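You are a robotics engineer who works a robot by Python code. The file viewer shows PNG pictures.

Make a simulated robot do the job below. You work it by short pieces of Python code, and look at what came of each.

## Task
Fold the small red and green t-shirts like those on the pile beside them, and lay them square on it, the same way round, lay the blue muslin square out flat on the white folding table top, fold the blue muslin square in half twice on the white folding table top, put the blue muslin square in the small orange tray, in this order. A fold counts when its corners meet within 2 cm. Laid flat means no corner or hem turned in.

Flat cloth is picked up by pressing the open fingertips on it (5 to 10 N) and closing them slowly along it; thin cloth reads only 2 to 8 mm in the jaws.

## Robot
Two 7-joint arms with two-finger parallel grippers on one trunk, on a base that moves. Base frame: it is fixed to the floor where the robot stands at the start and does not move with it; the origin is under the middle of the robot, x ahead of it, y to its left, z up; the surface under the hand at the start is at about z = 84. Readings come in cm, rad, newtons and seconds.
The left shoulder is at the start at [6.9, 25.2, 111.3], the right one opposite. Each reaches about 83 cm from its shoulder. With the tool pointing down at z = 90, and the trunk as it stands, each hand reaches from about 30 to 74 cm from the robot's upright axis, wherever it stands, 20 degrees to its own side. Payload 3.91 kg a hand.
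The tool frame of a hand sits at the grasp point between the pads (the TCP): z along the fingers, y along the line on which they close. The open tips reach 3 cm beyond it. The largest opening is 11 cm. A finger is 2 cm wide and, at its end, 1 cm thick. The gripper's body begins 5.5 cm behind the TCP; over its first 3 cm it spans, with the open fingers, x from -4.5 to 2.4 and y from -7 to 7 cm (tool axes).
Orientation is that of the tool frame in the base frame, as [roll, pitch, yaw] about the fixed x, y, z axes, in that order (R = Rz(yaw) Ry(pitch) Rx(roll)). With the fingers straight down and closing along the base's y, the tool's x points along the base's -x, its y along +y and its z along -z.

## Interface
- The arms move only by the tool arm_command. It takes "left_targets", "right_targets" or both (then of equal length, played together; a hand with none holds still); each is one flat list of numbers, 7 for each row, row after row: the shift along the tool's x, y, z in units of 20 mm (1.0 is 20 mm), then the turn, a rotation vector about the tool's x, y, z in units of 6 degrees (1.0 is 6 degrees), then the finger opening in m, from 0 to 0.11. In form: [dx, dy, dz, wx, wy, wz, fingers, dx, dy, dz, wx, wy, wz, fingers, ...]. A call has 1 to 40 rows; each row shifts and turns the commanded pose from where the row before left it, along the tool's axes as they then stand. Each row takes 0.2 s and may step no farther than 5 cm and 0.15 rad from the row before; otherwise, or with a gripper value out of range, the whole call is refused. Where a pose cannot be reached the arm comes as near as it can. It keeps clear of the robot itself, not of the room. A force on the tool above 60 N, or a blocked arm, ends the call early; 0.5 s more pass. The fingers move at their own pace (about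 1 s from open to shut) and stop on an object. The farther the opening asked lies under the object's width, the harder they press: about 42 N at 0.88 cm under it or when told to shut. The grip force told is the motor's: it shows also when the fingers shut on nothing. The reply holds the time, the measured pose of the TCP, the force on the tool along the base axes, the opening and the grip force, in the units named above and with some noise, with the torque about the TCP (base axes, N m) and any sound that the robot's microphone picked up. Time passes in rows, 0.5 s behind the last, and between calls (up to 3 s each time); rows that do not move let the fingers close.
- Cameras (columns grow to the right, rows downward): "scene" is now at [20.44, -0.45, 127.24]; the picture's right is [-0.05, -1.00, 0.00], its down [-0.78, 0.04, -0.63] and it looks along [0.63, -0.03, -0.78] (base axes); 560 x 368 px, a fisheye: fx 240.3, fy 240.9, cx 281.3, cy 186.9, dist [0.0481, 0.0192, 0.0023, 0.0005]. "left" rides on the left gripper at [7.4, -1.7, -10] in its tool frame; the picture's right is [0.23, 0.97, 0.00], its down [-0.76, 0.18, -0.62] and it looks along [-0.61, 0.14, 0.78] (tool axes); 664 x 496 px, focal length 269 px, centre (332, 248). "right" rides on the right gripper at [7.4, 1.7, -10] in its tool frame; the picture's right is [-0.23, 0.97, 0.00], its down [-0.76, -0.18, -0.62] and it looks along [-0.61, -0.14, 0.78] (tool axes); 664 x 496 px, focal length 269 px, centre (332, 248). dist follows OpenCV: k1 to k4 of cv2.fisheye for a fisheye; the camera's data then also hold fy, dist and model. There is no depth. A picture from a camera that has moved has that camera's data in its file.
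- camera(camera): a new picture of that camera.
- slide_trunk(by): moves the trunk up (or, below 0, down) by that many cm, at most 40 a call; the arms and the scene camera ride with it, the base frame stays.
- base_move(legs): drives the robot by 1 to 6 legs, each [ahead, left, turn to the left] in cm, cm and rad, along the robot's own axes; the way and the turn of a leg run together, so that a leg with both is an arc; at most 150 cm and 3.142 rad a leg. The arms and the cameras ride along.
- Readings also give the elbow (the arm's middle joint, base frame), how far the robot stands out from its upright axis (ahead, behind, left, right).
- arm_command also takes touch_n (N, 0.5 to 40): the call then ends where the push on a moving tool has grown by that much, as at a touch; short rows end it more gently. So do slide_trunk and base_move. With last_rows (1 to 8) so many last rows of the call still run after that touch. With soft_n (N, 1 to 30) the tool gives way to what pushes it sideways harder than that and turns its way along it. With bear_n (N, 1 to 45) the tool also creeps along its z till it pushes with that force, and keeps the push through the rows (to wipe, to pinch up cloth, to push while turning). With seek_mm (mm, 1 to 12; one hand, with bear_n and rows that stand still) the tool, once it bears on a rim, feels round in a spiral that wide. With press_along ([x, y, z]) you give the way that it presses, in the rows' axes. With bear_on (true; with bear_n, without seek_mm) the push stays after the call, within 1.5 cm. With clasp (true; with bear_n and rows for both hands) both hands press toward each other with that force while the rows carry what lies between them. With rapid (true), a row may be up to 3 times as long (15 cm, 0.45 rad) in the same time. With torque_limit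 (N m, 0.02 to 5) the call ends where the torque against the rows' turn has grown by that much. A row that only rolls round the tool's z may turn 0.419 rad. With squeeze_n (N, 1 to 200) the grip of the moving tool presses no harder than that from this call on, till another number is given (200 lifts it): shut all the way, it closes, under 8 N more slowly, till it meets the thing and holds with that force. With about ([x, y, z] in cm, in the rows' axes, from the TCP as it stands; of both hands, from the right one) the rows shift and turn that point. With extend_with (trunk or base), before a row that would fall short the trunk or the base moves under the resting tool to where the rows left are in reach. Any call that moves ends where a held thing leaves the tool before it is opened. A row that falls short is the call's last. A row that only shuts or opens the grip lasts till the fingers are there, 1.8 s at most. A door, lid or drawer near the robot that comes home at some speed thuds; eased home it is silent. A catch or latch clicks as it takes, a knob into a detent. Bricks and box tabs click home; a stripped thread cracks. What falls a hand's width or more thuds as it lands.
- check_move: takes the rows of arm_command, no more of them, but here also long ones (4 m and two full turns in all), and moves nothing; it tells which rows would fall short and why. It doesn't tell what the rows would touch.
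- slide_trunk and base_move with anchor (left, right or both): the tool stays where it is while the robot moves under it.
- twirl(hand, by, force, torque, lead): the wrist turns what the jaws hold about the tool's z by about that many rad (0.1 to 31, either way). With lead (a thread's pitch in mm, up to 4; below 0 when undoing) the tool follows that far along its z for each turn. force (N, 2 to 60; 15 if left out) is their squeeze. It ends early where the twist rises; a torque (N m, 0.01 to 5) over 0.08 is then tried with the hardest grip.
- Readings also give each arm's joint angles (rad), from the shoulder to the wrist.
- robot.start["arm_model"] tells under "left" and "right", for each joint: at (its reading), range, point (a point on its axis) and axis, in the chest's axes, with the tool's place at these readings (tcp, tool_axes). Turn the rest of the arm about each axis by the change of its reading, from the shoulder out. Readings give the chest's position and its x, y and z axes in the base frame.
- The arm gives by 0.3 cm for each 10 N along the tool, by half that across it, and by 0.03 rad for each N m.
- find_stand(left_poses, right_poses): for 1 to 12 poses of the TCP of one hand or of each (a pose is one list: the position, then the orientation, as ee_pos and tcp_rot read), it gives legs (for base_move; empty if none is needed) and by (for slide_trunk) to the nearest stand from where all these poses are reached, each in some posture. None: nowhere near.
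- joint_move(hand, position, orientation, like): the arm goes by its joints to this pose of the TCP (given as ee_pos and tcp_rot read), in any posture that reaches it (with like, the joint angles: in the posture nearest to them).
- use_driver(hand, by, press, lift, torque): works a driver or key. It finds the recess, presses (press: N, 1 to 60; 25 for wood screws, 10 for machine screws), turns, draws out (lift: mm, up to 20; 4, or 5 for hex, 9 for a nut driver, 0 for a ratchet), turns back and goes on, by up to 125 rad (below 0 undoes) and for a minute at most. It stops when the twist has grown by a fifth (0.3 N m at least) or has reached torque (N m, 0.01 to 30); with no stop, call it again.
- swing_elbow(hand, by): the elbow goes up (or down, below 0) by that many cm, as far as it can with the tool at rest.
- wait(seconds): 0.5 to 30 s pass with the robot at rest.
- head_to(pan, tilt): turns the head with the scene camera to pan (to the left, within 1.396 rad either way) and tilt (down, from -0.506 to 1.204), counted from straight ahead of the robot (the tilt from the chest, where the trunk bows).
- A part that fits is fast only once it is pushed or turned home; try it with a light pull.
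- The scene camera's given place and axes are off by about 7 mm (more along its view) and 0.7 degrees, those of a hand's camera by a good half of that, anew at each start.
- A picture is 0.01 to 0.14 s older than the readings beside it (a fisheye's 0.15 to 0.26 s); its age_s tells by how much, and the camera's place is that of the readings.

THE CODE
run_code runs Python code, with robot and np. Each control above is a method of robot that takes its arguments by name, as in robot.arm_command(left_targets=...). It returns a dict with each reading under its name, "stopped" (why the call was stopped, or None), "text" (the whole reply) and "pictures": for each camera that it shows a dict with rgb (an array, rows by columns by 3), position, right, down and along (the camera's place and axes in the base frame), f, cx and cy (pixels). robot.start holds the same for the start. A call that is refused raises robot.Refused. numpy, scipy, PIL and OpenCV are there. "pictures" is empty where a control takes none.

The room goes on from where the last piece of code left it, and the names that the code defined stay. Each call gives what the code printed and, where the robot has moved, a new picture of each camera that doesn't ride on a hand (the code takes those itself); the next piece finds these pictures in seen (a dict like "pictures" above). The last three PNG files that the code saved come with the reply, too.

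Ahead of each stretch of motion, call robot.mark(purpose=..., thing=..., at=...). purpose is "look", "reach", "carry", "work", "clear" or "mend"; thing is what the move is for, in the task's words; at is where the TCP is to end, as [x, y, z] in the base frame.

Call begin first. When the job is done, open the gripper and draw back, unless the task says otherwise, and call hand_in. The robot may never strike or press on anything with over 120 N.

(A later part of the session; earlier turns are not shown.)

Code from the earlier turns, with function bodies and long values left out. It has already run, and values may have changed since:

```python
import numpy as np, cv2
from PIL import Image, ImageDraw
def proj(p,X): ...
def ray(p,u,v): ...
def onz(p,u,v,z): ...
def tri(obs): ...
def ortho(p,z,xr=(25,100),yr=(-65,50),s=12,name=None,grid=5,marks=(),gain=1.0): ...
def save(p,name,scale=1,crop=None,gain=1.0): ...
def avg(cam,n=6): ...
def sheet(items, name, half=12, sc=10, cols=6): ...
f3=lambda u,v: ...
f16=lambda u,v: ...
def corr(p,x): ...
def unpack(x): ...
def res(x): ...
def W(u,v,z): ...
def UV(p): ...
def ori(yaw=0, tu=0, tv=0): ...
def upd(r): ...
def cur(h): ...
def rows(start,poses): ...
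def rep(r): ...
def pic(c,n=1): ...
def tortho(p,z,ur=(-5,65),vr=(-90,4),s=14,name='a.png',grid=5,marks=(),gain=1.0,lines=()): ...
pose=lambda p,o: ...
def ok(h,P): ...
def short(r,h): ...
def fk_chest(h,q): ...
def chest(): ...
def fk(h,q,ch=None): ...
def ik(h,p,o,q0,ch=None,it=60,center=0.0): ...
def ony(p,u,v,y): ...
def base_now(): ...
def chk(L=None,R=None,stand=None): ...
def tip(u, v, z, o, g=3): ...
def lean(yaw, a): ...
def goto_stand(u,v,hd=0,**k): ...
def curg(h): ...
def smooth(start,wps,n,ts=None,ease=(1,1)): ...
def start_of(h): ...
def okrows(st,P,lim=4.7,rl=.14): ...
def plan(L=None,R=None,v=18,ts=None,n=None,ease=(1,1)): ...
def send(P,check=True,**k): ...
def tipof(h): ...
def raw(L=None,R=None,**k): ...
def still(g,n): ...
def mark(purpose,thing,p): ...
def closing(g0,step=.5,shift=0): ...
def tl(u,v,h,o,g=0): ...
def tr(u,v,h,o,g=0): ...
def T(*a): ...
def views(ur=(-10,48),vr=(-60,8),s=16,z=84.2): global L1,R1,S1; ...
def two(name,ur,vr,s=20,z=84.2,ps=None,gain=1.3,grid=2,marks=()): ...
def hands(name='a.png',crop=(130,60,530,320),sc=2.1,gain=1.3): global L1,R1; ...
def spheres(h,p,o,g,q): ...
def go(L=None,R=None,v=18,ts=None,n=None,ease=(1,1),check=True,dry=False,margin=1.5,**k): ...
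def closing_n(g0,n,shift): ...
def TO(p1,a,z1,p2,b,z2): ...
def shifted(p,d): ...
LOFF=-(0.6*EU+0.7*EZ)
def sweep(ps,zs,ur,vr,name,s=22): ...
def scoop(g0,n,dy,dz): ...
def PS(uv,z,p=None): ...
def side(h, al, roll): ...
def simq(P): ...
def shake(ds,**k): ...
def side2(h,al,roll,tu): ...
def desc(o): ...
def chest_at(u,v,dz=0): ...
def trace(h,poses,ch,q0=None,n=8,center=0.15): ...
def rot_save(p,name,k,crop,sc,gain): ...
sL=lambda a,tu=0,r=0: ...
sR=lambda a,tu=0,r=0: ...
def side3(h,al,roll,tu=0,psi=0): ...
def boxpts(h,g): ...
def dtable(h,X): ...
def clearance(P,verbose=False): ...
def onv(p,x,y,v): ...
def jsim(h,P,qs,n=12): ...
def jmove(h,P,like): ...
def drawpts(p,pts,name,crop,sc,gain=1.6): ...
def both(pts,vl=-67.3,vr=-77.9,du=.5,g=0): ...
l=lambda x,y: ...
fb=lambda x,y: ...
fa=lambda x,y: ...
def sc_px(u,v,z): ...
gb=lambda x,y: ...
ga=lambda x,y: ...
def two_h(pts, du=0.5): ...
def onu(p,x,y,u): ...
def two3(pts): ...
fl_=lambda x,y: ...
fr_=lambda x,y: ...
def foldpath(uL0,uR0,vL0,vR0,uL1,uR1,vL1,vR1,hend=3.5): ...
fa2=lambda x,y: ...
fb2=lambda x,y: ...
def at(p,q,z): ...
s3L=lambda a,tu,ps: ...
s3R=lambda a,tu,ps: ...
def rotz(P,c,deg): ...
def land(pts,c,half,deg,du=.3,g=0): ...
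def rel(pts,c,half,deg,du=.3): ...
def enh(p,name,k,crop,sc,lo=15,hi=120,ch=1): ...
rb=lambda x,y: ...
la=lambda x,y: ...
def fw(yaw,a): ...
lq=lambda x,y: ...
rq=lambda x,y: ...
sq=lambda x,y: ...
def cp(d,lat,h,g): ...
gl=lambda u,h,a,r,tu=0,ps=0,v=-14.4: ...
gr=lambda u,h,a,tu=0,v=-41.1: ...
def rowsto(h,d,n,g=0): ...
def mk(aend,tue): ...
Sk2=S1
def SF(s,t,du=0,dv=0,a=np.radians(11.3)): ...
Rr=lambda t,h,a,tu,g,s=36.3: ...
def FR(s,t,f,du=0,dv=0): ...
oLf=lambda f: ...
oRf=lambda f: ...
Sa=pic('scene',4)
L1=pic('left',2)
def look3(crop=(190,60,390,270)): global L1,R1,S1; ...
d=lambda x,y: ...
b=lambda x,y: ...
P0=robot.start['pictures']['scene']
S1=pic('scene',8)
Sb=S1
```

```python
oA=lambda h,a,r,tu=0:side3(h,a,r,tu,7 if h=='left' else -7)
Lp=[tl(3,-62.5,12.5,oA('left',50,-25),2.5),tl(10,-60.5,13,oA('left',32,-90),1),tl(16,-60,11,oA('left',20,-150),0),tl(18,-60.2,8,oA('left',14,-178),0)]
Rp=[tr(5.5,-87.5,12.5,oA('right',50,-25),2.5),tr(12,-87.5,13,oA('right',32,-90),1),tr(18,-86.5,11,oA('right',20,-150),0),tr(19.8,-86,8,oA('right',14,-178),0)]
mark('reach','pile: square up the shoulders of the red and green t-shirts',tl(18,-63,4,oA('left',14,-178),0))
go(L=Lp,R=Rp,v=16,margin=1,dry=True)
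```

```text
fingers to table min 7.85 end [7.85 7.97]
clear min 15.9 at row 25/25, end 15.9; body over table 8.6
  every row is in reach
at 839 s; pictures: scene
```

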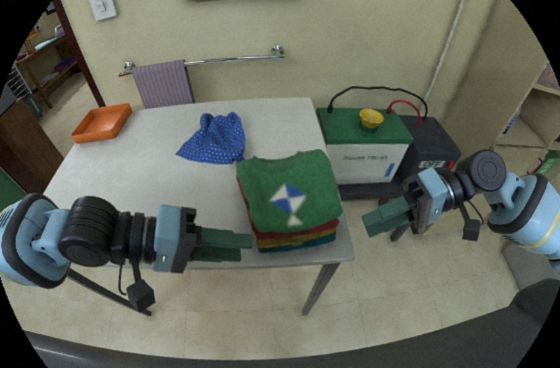

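```python
print('funnel',T((Sb,371.5,114.5),(Sk2,0,0))[0]*0 if False else '')
Ls_=shifted(L1,LOFF)
rot_save(Sb,'a.png',0,(300,70,480,210),6,1.3)
rot_save(P0,'b.png',0,(380,60,540,200),6,1.3)
```

```text
funnel
at 839 s; pictures: a.png, b.png
```

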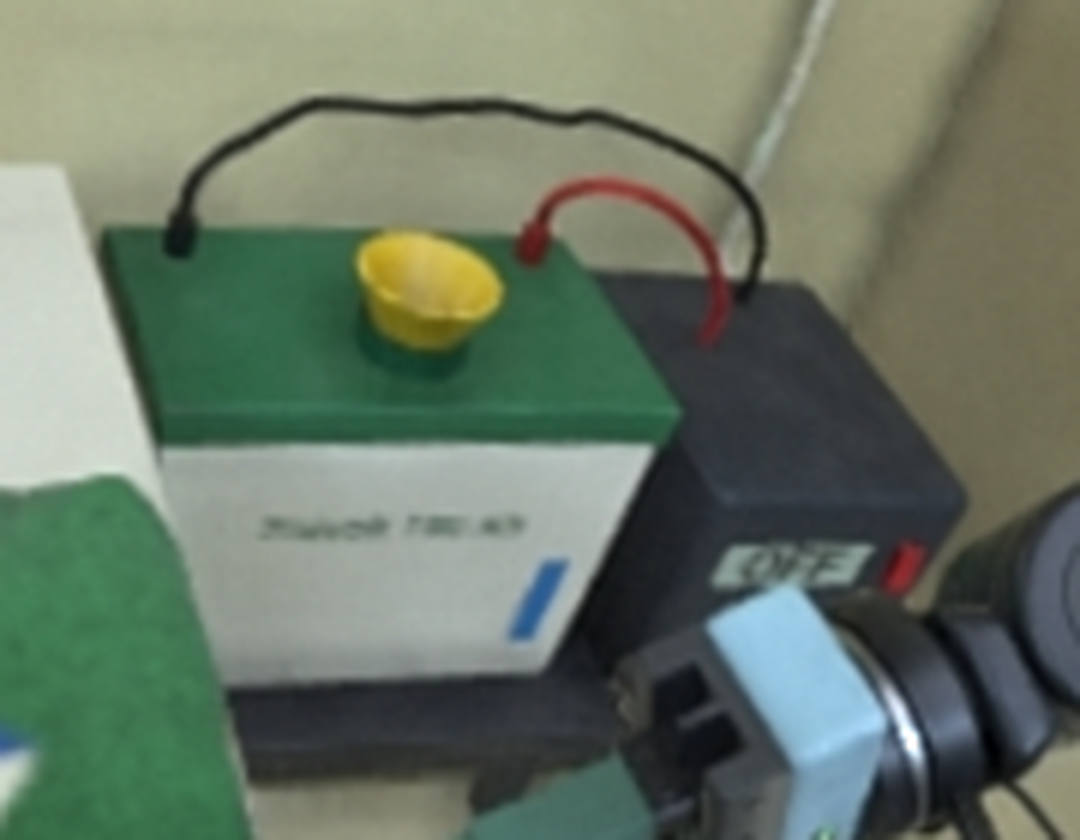

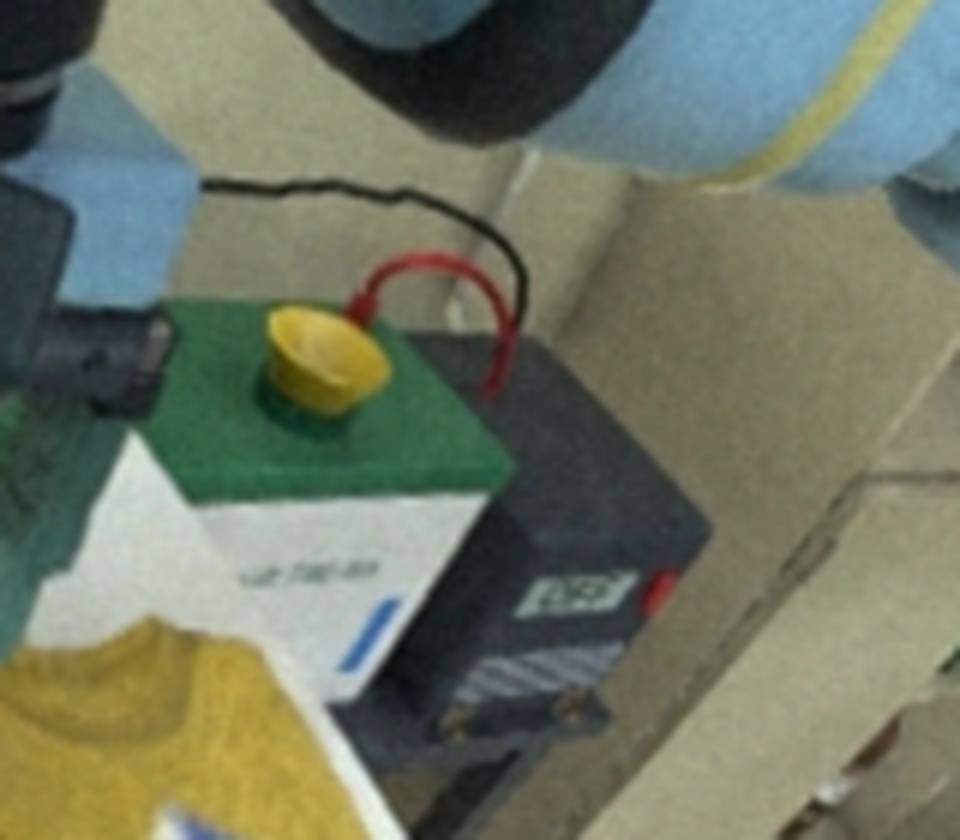

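```python
print(T((Sb,300+425/6,70+275/6),(P0,380+328/6,60+348/6)),T((Sb,300+680/6,70+412/6),(P0,380+514/6,60+466/6)))
x,_=T((Sb,300+425/6,70+275/6),(P0,380+328/6,60+348/6))
assert x[0]>36
go(L=Lp,R=Rp,v=16,margin=1)
look3((190,100,390,280))
```

```text
(array([  53.77, -108.9 ,   79.69]), array([0.12, 0.12])) (array([  49.39, -128.51,   72.6 ]), array([0.14, 0.14]))
fingers to table min 7.85 end [7.85 7.97]
clear min 15.9 at row 25/25, end 15.9; body over table 8.6
t=844.7 stop=None
 l pos [ 51.77 -19.45  95.41] uv [ 17.92 -59.44] F [ 0.1 -0.4 -0.3] open 0.00 grip 33 elbow [ 32.01   9.2  110.5 ]
 r pos [ 55.68 -46.47  94.68] uv [ 19.9  -86.67] F [-0.5 -0.8  0. ] open 0.00 grip 33 elbow [ 35.89 -71.48 103.11]
 base [-1.93, -32.99, 0.074] chest [3.11, -32.73, 112.57]
 rows 25
at 845 s; pictures: scene, a.png, b.png
```

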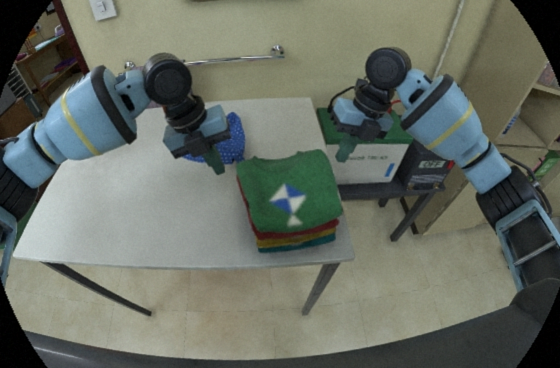

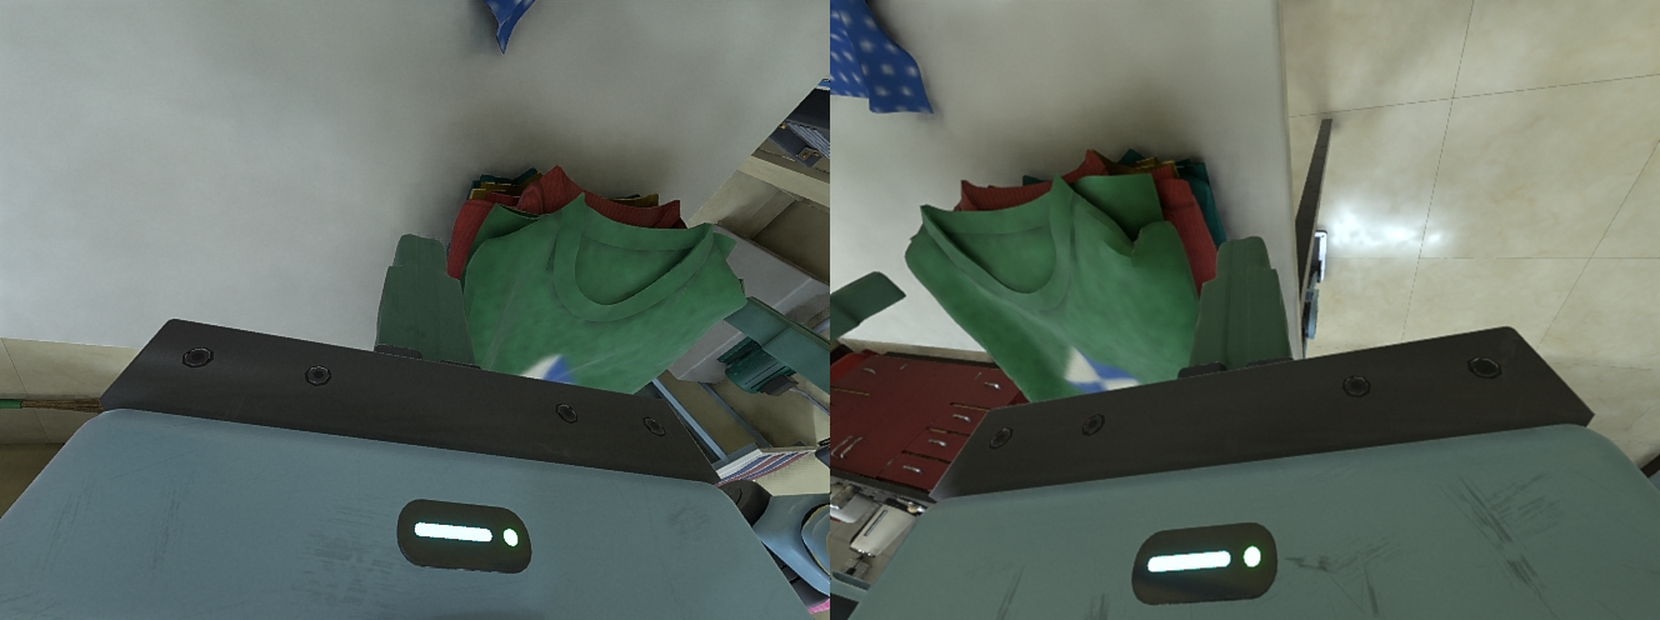

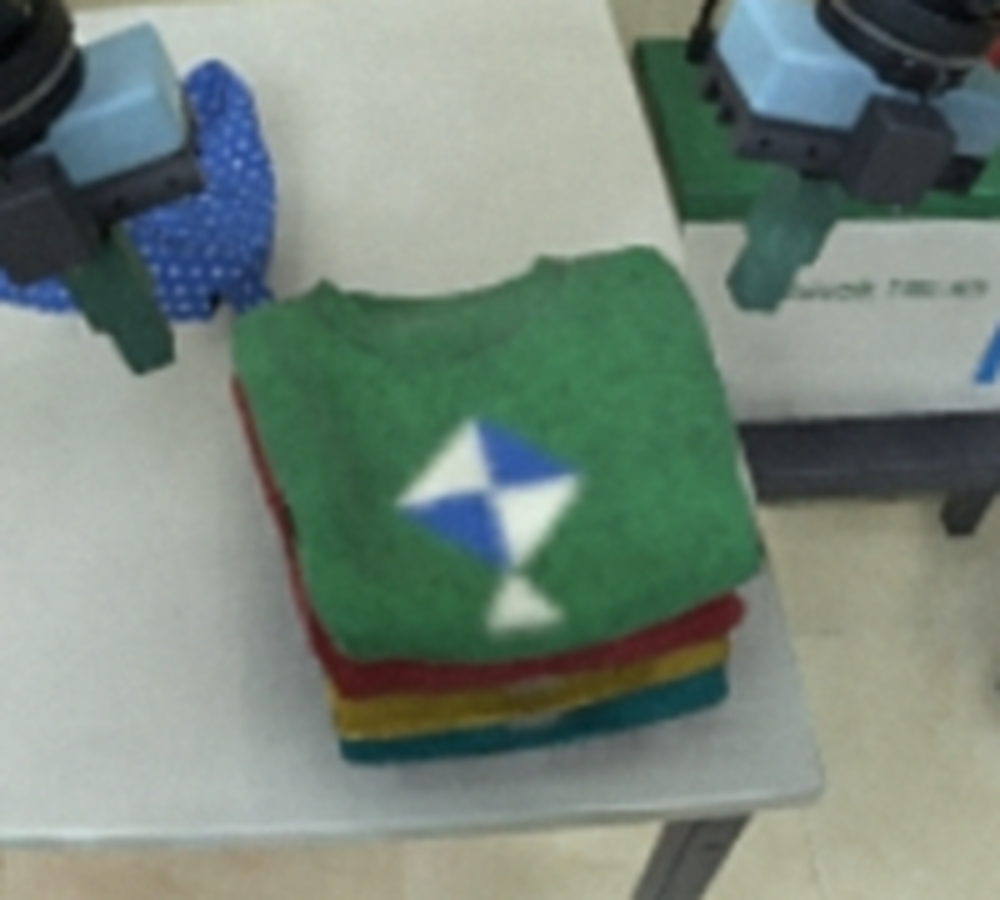

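```python
L1=pic('left',5);R1=pic('right',5);Lpile=L1;Rpile=R1
rot_save(L1,'a.png',0,(330,100,630,330),4.5,1.9)
rot_save(R1,'b.png',0,(40,90,340,320),4.5,1.9)
```

```text
at 845 s; pictures: a.png, b.png
```

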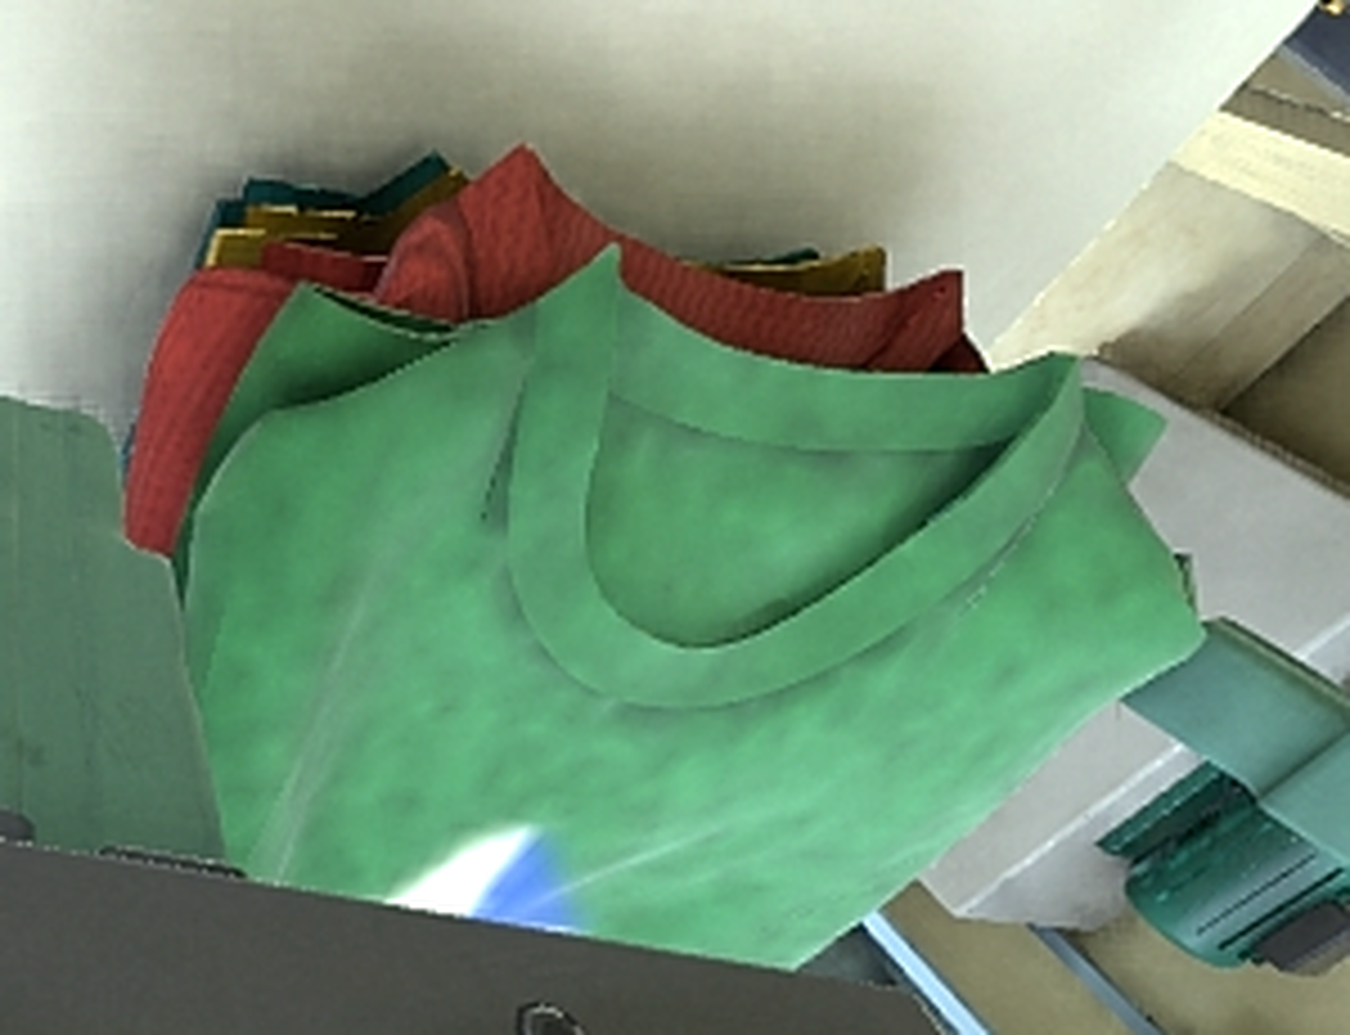

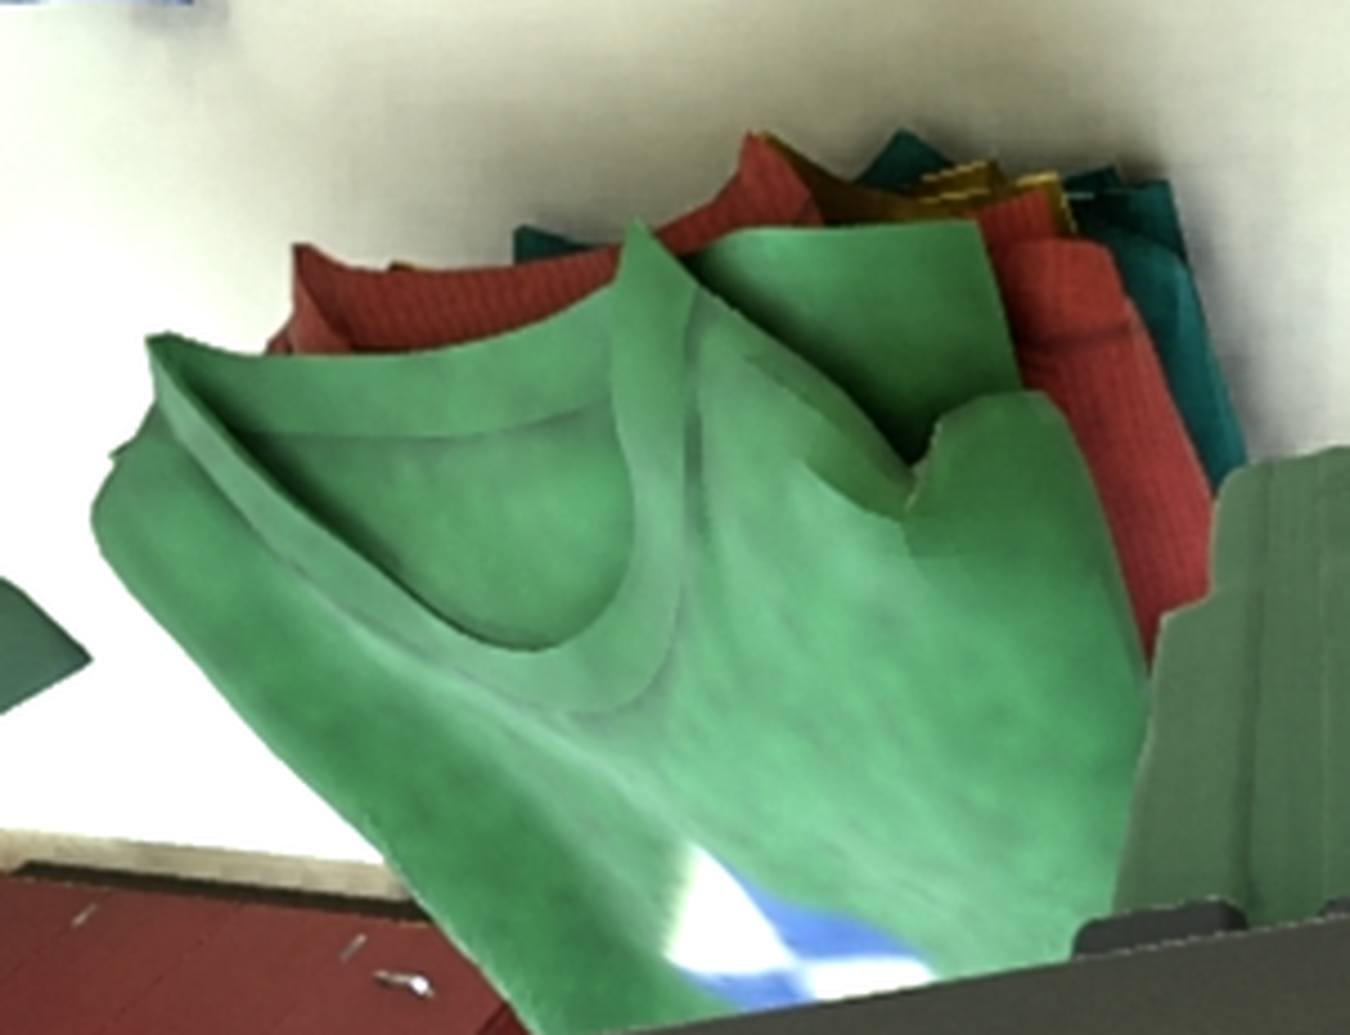

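```python
Ls=shifted(L1,LOFF);l=lambda x,y:(330+x/4.5,100+y/4.5);r=lambda x,y:(40+x/4.5,90+y/4.5)
def pc(x):
    a=np.radians(7.2);d=np.array(x[:2])-[3.45,-75.55];return np.round([d[0]*np.cos(a)+d[1]*np.sin(a),-d[0]*np.sin(a)+d[1]*np.cos(a),x[2]-83.7],1)
for n,p,q in [('g HSP L',(615,243),(150,337)),('g HSP R',(1075,355),(638,218)),('g hem R',(1168,415),(975,222)),('g sh R',(1203,635),(1045,398)),('g sh L',(255,420),(100,500)),('r HSP L',(525,143),(295,243)),('r HSP R',(962,270),(752,132)),('t HSP L',(437,152),(517,228)),('t HSP R',(810,250),(900,130)),('y HSP R',(883,248),(770,135)),('print top',(533,828),(695,842)),('collar front',(700,648),(530,650))]:
    x,e=T((Ls,*l(*p)),(R1,*r(*q)));print(n,np.round(x-[0,0,83.7],1),'pile s,t,h',pc(x),e)
for n,c,q,hs in [('teal hem L',Ls,l(218,200),(.5,1)),('teal sh L',Ls,l(248,180),(.5,1)),('yellow hem L',Ls,l(212,232),(2,2.5,3)),('red sh L',Ls,l(185,285),(4.5,5,5.5)),('red side L',Ls,l(140,400),(4.5,5,5.5)),('g hem L',Ls,l(303,285),(6,7)),('g side L',Ls,l(195,520),(7.5,8.5)),
  ('teal hem R',R1,r(1168,182),(.5,1)),('teal side R',R1,r(1235,400),(1,1.5)),('yel hem R',R1,r(1058,175),(2,3)),('red sh R',R1,r(1110,250),(5,6)),('red side R',R1,r(1205,480),(5,6)),('g sh R',R1,r(1050,405),(8.5,9.5)),('g side R',R1,r(1140,650),(8,9)),('notch',R1,r(910,490),(8.5,9.5))]:
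    print(n,[pc(np.r_[at(c,q,83.7+h),83.7+h]).tolist() for h in hs])
```

```text
g HSP L [ 22.5 -67.4   6.9] pile s,t,h [19.9  5.7  6.9] [0.35 0.35]
g HSP R [ 23.6 -77.4   6.8] pile s,t,h [19.8 -4.3  6.8] [0.32 0.32]
g hem R [ 23.2 -81.8   6.4] pile s,t,h [18.8 -8.7  6.4] [0.16 0.16]
g sh R [ 21.2 -83.2   8.7] pile s,t,h [16.6 -9.9  8.7] [0.92 0.92]
g sh L [ 19.3 -63.3   7.3] pile s,t,h [17.2 10.2  7.3] [0.78 0.78]
r HSP L [ 22.8 -67.6   4. ] pile s,t,h [20.2  5.5  4. ] [0.34 0.34]
r HSP R [ 23.9 -77.5   4.1] pile s,t,h [20.  -4.5  4.1] [0.29 0.29]
t HSP L [ 21.8 -68.7   0.7] pile s,t,h [19.1  4.5  0.7] [0.31 0.31]
t HSP R [ 23.  -77.8   1. ] pile s,t,h [19.1 -4.7  1. ] [0.29 0.29]
y HSP R [ 23.6 -76.9   3. ] pile s,t,h [19.8 -3.8  3. ] [0.26 0.26]
print top [ 13.  -73.    8.2] pile s,t,h [9.7 1.3 8.2] [0.27 0.27]
collar front [ 17.6 -72.6   8.4] pile s,t,h [14.4  1.1  8.4] [0.31 0.31]
teal hem L [[17.1, 8.2, 0.5], [17.2, 8.4, 1.0]]
teal sh L [[17.6, 7.7, 0.5], [17.7, 8.0, 1.0]]
yellow hem L [[17.0, 8.8, 2.0], [17.2, 9.1, 2.5], [17.4, 9.3, 3.0]]
red sh L [[17.0, 10.3, 4.5], [17.2, 10.5, 5.0], [17.3, 10.8, 5.5]]
red side L [[15.1, 10.2, 4.5], [15.3, 10.5, 5.0], [15.5, 10.8, 5.5]]
g hem L [[17.9, 9.3, 6.0], [18.1, 10.0, 7.0]]
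g side L [[14.9, 10.4, 7.5], [15.5, 11.0, 8.5]]
teal hem R [[17.5, -8.8, 0.5], [17.7, -9.0, 1.0]]
teal side R [[13.7, -8.9, 1.0], [14.0, -9.2, 1.5]]
yel hem R [[18.3, -7.7, 2.0], [18.6, -8.2, 3.0]]
red sh R [[18.0, -9.7, 5.0], [18.2, -10.2, 6.0]]
red side R [[14.3, -9.8, 5.0], [14.9, -10.3, 6.0]]
g sh R [[17.4, -10.0, 8.5], [17.9, -10.7, 9.5]]
g side R [[13.5, -9.4, 8.0], [14.2, -10.1, 9.0]]
notch [[16.6, -7.6, 8.5], [17.1, -8.5, 9.5]]
at 845 s; pictures: none, as the robot has not moved
```

```python
def PF(s,t,du=0):
    a=np.radians(7.2);return (3.45+du+s*np.cos(a)-t*np.sin(a),-75.55+s*np.sin(a)+t*np.cos(a))
mark('work','pile: square up the shoulders of the red and green t-shirts',tl(*PF(15.3,8.2,.6),3.9,oA('left',7,-178),0))
Lp=[tl(*PF(15.3,13,.6),5.6,oA('left',9,-178),0),tl(*PF(15.3,11,.6),4.8,oA('left',8,-178),0),tl(*PF(15.3,8.2,.6),3.9,oA('left',7,-178),0)]
Rp=[tr(*PF(15.3,-12.6),5.6,oA('right',9,-178),0),tr(*PF(15.3,-10.8),4.8,oA('right',8,-178),0),tr(*PF(15.3,-8.2),3.9,oA('right',7,-178),0)]
go(L=Lp,R=Rp,n=8,margin=1)
look3((190,100,390,280))
```

```text
fingers to table min 3.87 end [3.87 3.87]
clear min 3.5 at row 8/8, end 3.5; body over table 11.6
t=846.7 stop=None
 l pos [ 52.46 -24.96  91.73] uv [ 18.21 -64.99] F [-0.3  2.8  6.2] open 0.00 grip 32 elbow [ 34.7    3.   109.89]
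 r pos [ 55.14 -42.01  90.94] uv [ 19.68 -82.18] F [ 0.1 -3.1  4.7] open 0.00 grip 32 elbow [ 37.1 -67.7 101.9]
 base [-1.94, -32.99, 0.074] chest [3.02, -32.72, 112.6]
 rows 8
at 847 s; pictures: scene, a.png, b.png
```

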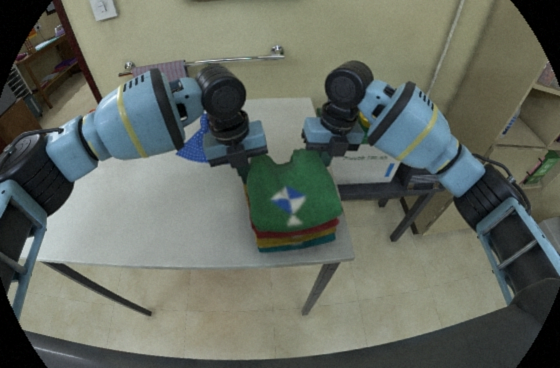

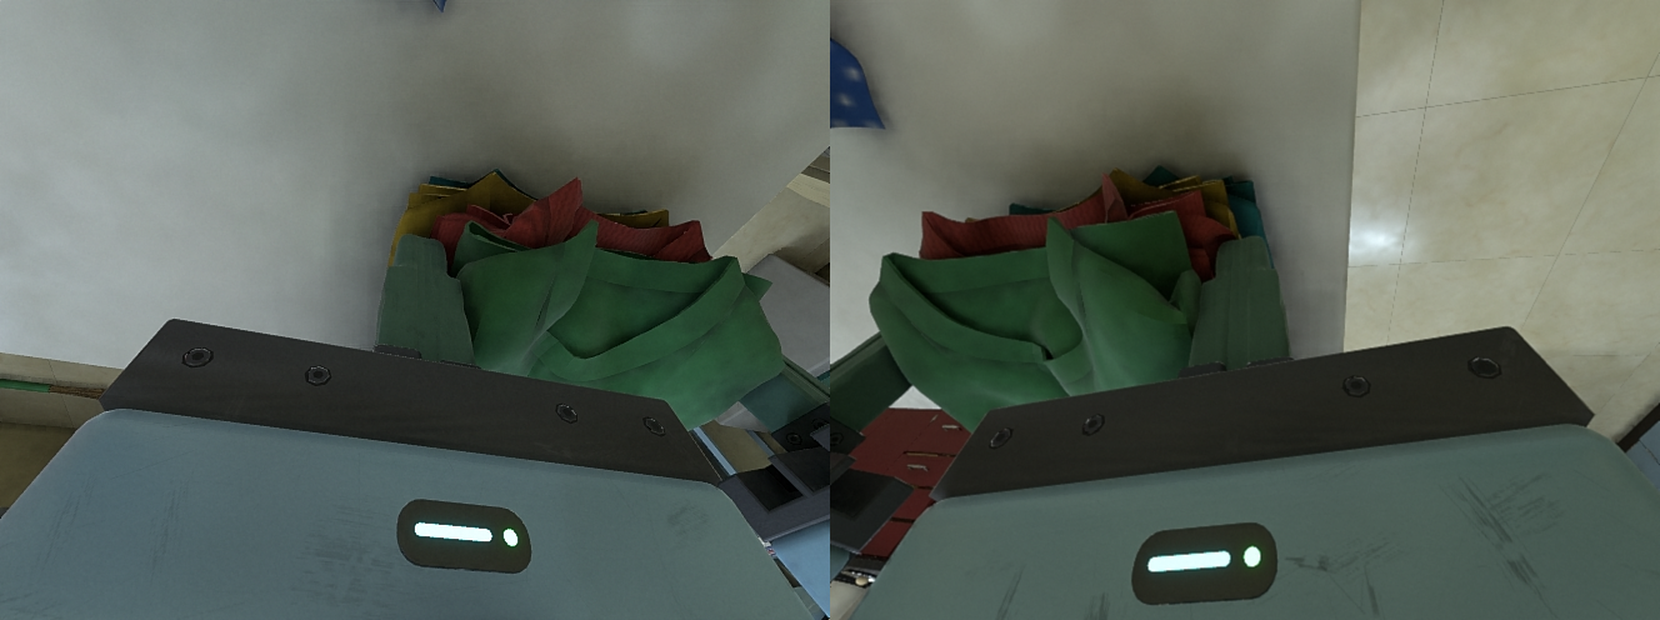

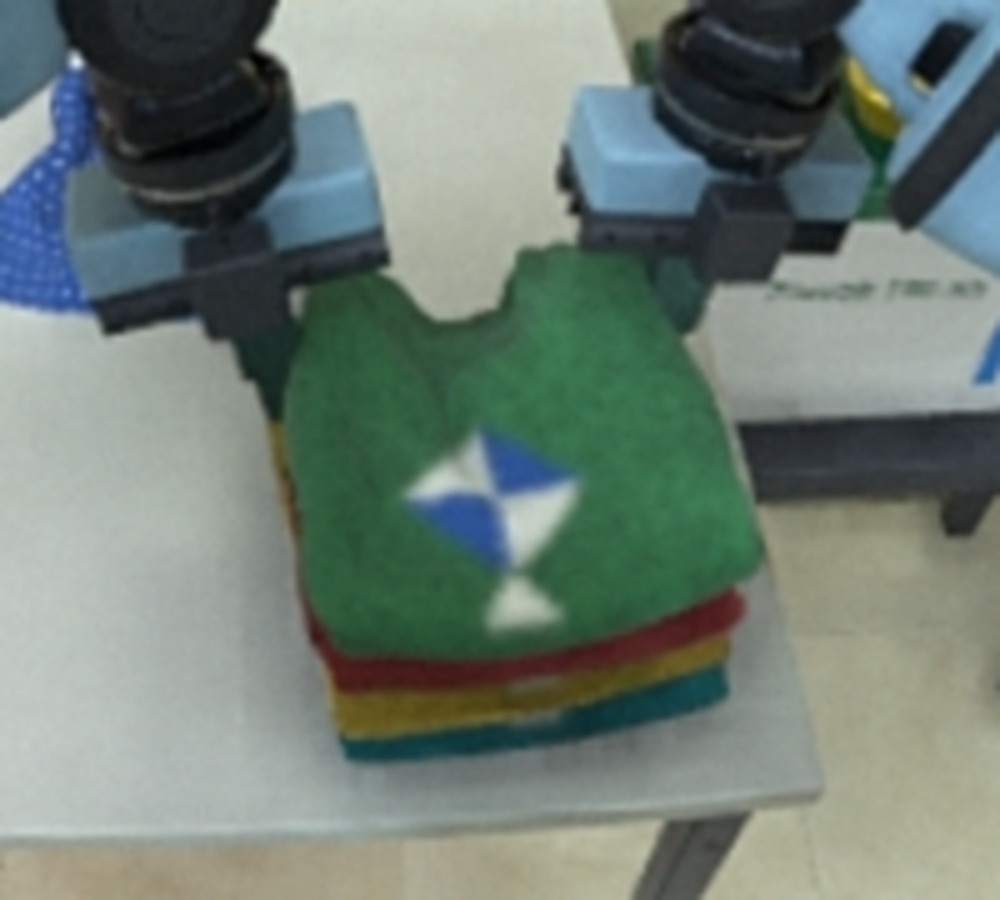

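```python
Lp=[tl(*PF(15.3,8.4,.6),4.9,oA('left',7,-178),0),tl(*PF(15.3,11,.6),5.6,oA('left',9,-178),0),tl(*PF(16.3,14,.6),8,oA('left',14,-178),0)]
Rp=[tr(*PF(15.3,-8.4),4.9,oA('right',7,-178),0),tr(*PF(15.3,-11),5.6,oA('right',9,-178),0),tr(*PF(16.3,-13),8.5,oA('right',14,-178),0)]
mark('clear','pile',Lp[-1])
go(L=Lp,R=Rp,n=8,margin=1)
look3((190,100,390,280))
tortho(S1,83.7+8.6,ur=(-2,28),vr=(-90,-60),s=28,name='d.png',grid=2,gain=1.3)
```

```text
fingers to table min 4.61 end [7.85 8.54]
clear min 3.9 at row 1/8, end 16.9; body over table 12.4
t=848.7 stop=None
 l pos [ 52.18 -19.03  95.13] uv [ 18.36 -59.05] F [ 0.2 -0.5 -0.4] open 0.00 grip 32 elbow [ 31.89   9.3  110.49]
 r pos [ 57.17 -46.74  94.96] uv [ 21.37 -87.05] F [-0.2 -0.4 -0.2] open 0.00 grip 33 elbow [ 36.4  -70.99 103.78]
 base [-1.93, -32.99, 0.074] chest [3.1, -32.71, 112.5]
 rows 8
at 849 s; pictures: scene, a.png, b.png, d.png
```

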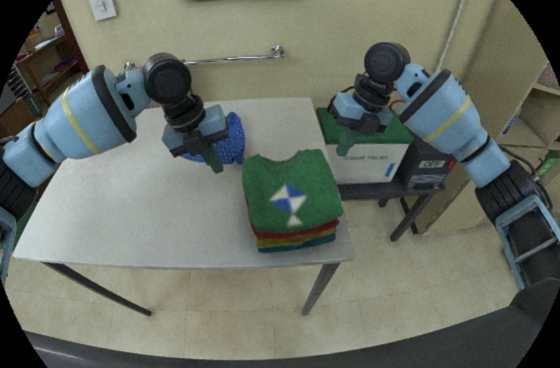

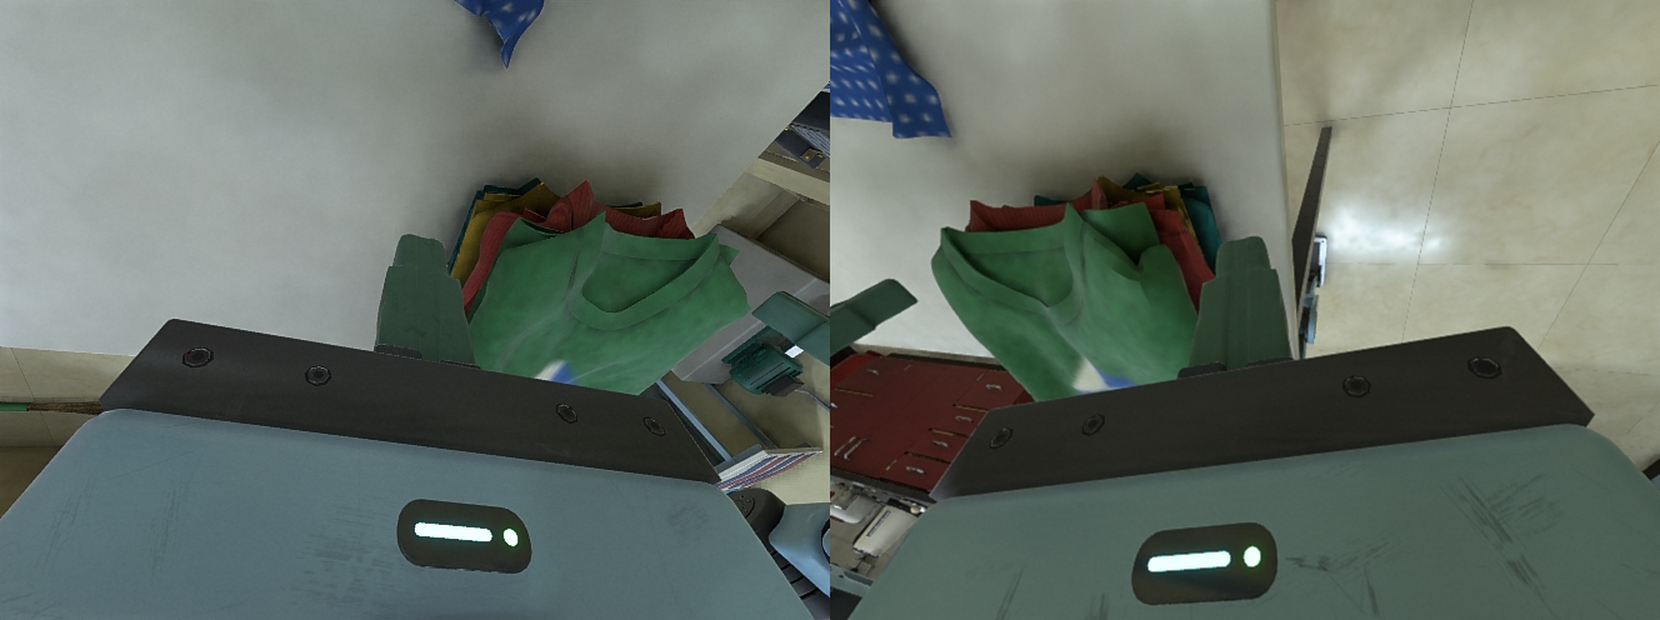

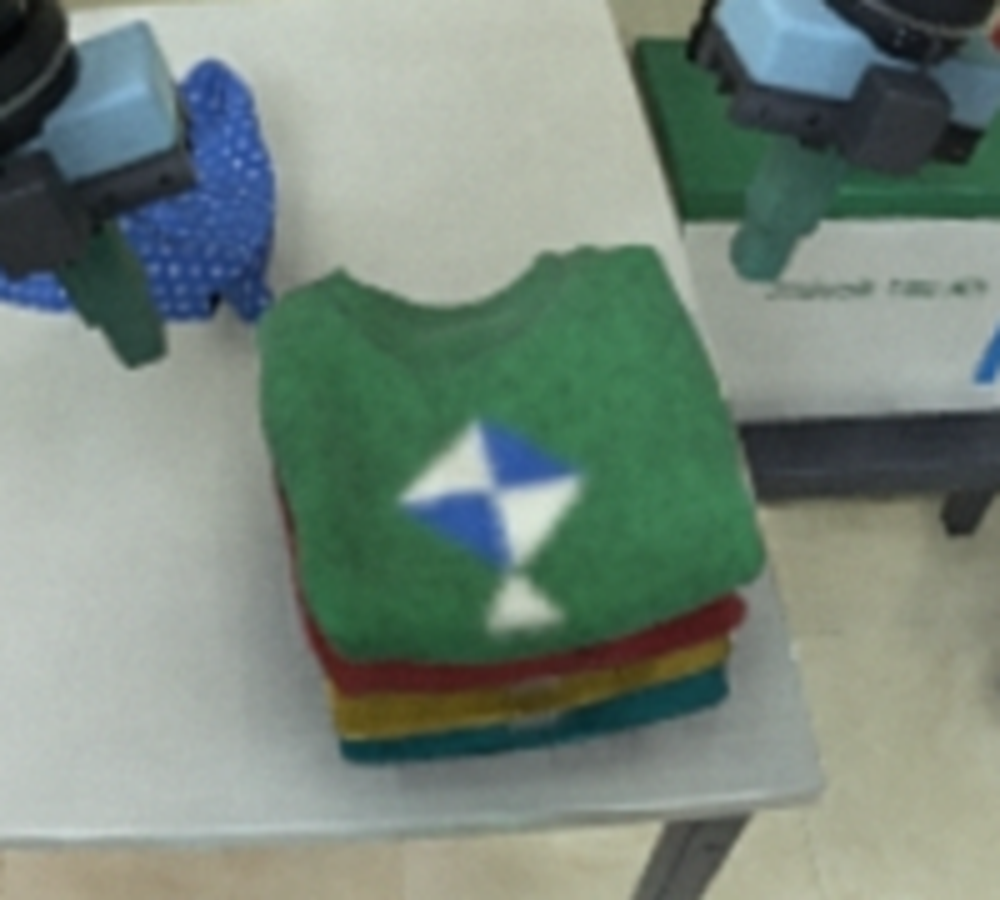

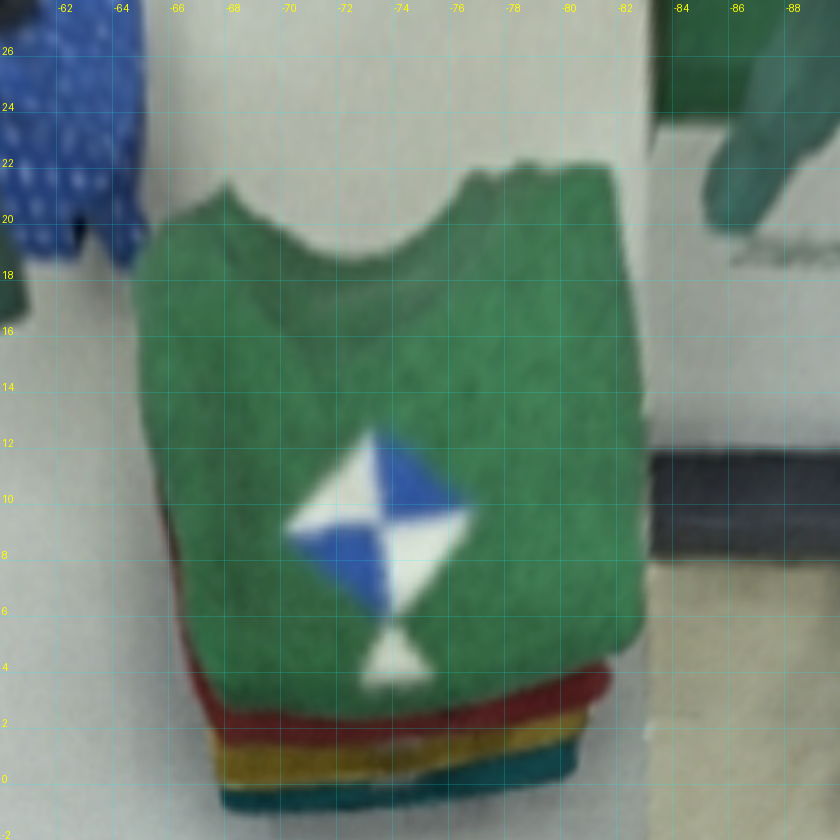

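```python
L1=pic('left',4);R1=pic('right',4);S1=pic('scene',6)
rot_save(L1,'a.png',0,(345,0,465,80),8,1.9);rot_save(R1,'b.png',0,(0,0,130,130),7,1.9);rot_save(S1,'d.png',0,(215,125,260,175),18,1.5)
```

```text
at 849 s; pictures: a.png, b.png, d.png
```

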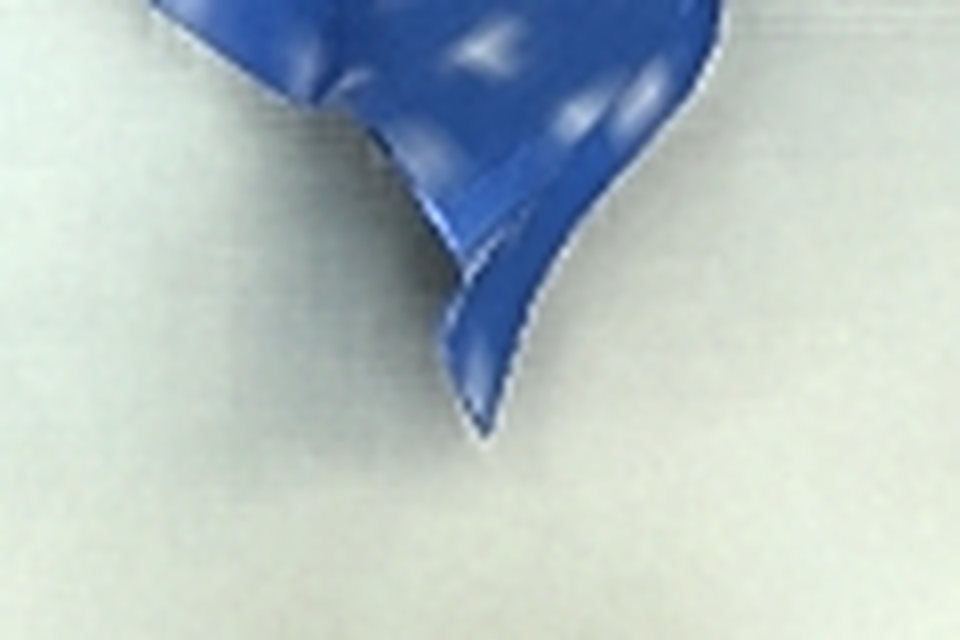

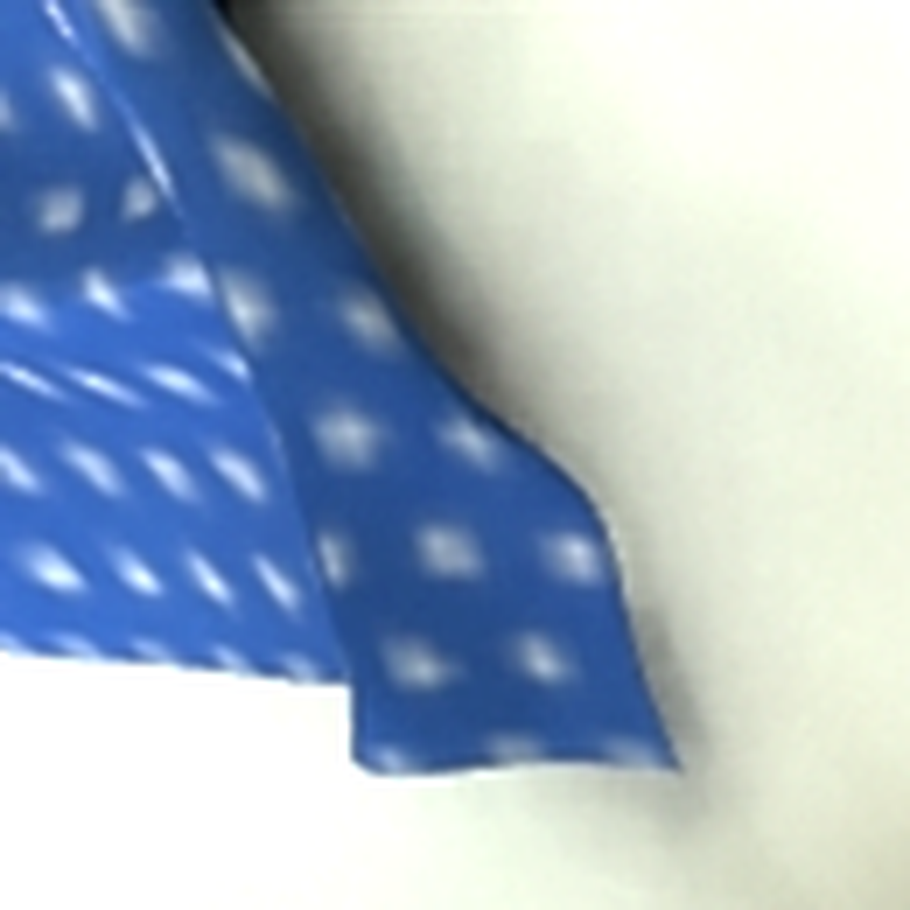

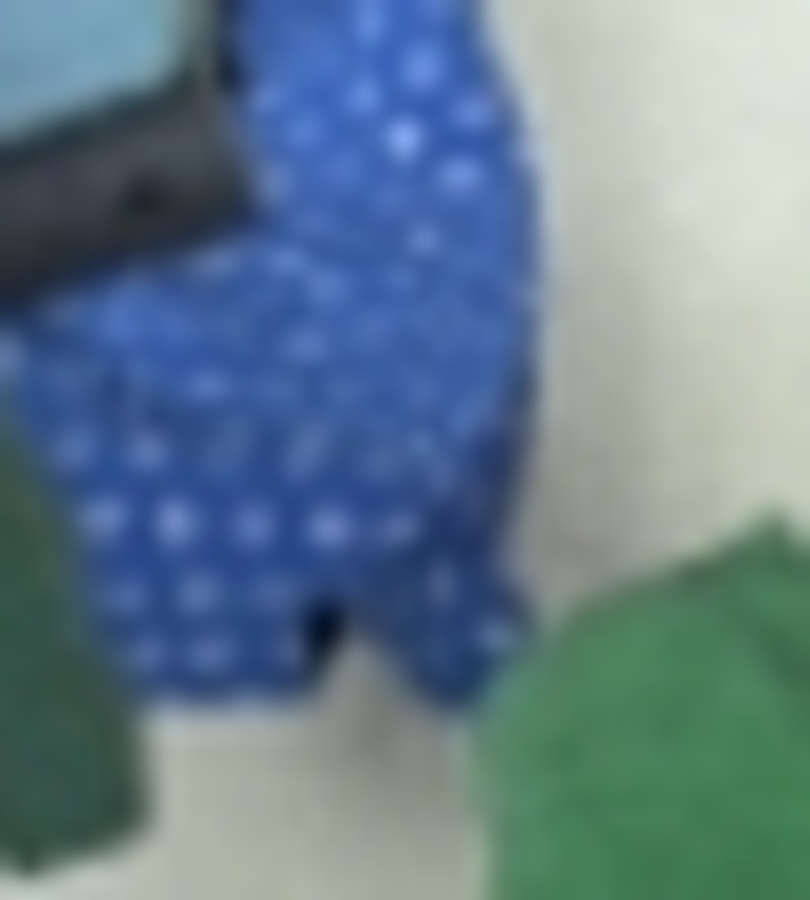

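```python
mL=lambda al,tu=0,ps=0:side3('left',al,-90,tu,ps);mR=lambda al,tu=0,ps=0:side3('right',al,-90,tu,ps)
Lp=[tl(22,-60,9,side3('left',13,-140,0,-8),1.5),tl(27.5,-61.2,8,mL(12,0,-30),4.2)]
Rp=[tr(22.5,-84,13,side3('right',13,-140,0,-3),1.5),tr(23.5,-75.8,14,mR(12,0,4),4.2)]
mark('reach','blue muslin square: two near corners',tl(31.5,-46,.5,mL(10,0,-30),4.2))
go(L=Lp,R=Rp,v=16,margin=1,dry=True);print(desc(Lp[-1][1]),desc(Rp[-1][1]))
```

```text
fingers to table min 7.68 end [ 7.89 13.89]
clear min 8.6 at row 15/15, end 8.6; body over table 14.5
  every row is in reach
x[ 0.49  0.85 -0.21] y[ 0.87 -0.5  -0.  ] z[-0.1  -0.18 -0.98] x[-0.07 -0.98 -0.21] y[-1.    0.07  0.  ] z[ 0.01  0.21 -0.98]
at 849 s; pictures: scene
```

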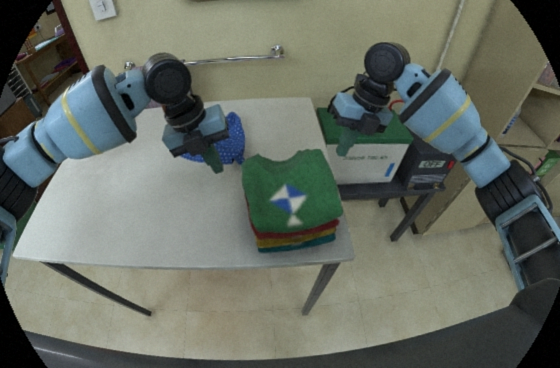

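```python
go(L=Lp,R=Rp,v=16,margin=1)
goto_stand(-32.6,-53)
print(tipof('left'),tipof('right'))
views(ur=(14,56),vr=(-74,-30),s=20)
```

```text
fingers to table min 7.68 end [ 7.89 13.89]
clear min 8.6 at row 15/15, end 8.6; body over table 14.5
t=852.2 stop=None
 l pos [ 61.73 -20.01  95.44] uv [ 27.81 -60.71] F [-0.2 -0.4 -0.3] open 4.22 grip 0 elbow [ 36.11  -2.4  112.2 ]
 r pos [ 58.46 -36.06 100.72] uv [ 23.41 -76.48] F [-0.1 -1.  -0.1] open 4.15 grip 0 elbow [ 39.7  -62.1  108.49]
 base [-1.93, -32.99, 0.074] chest [3.13, -32.72, 112.45]
 rows 15
t=854.3 stop=None
 l pos [64.67 -3.92 95.45] uv [ 31.89 -44.87] F [-0.1 -0.5 -0.3] open 4.22 grip 0 elbow [ 39.09  13.89 112.2 ]
 r pos [ 61.3  -20.03 100.71] uv [ 27.38 -60.7 ] F [-0.2 -1.1 -0.3] open 4.15 grip 0 elbow [ 42.39 -45.9  108.51]
 base [1.3, -16.69, 0.067] chest [5.98, -16.34, 112.44]
stand [-32.23 -53.11] -0.23118277262348463
[ 31.57 -45.4   92.51] [ 27.44 -60.08  97.78]
at 854 s; pictures: scene, d.png, a.png
```

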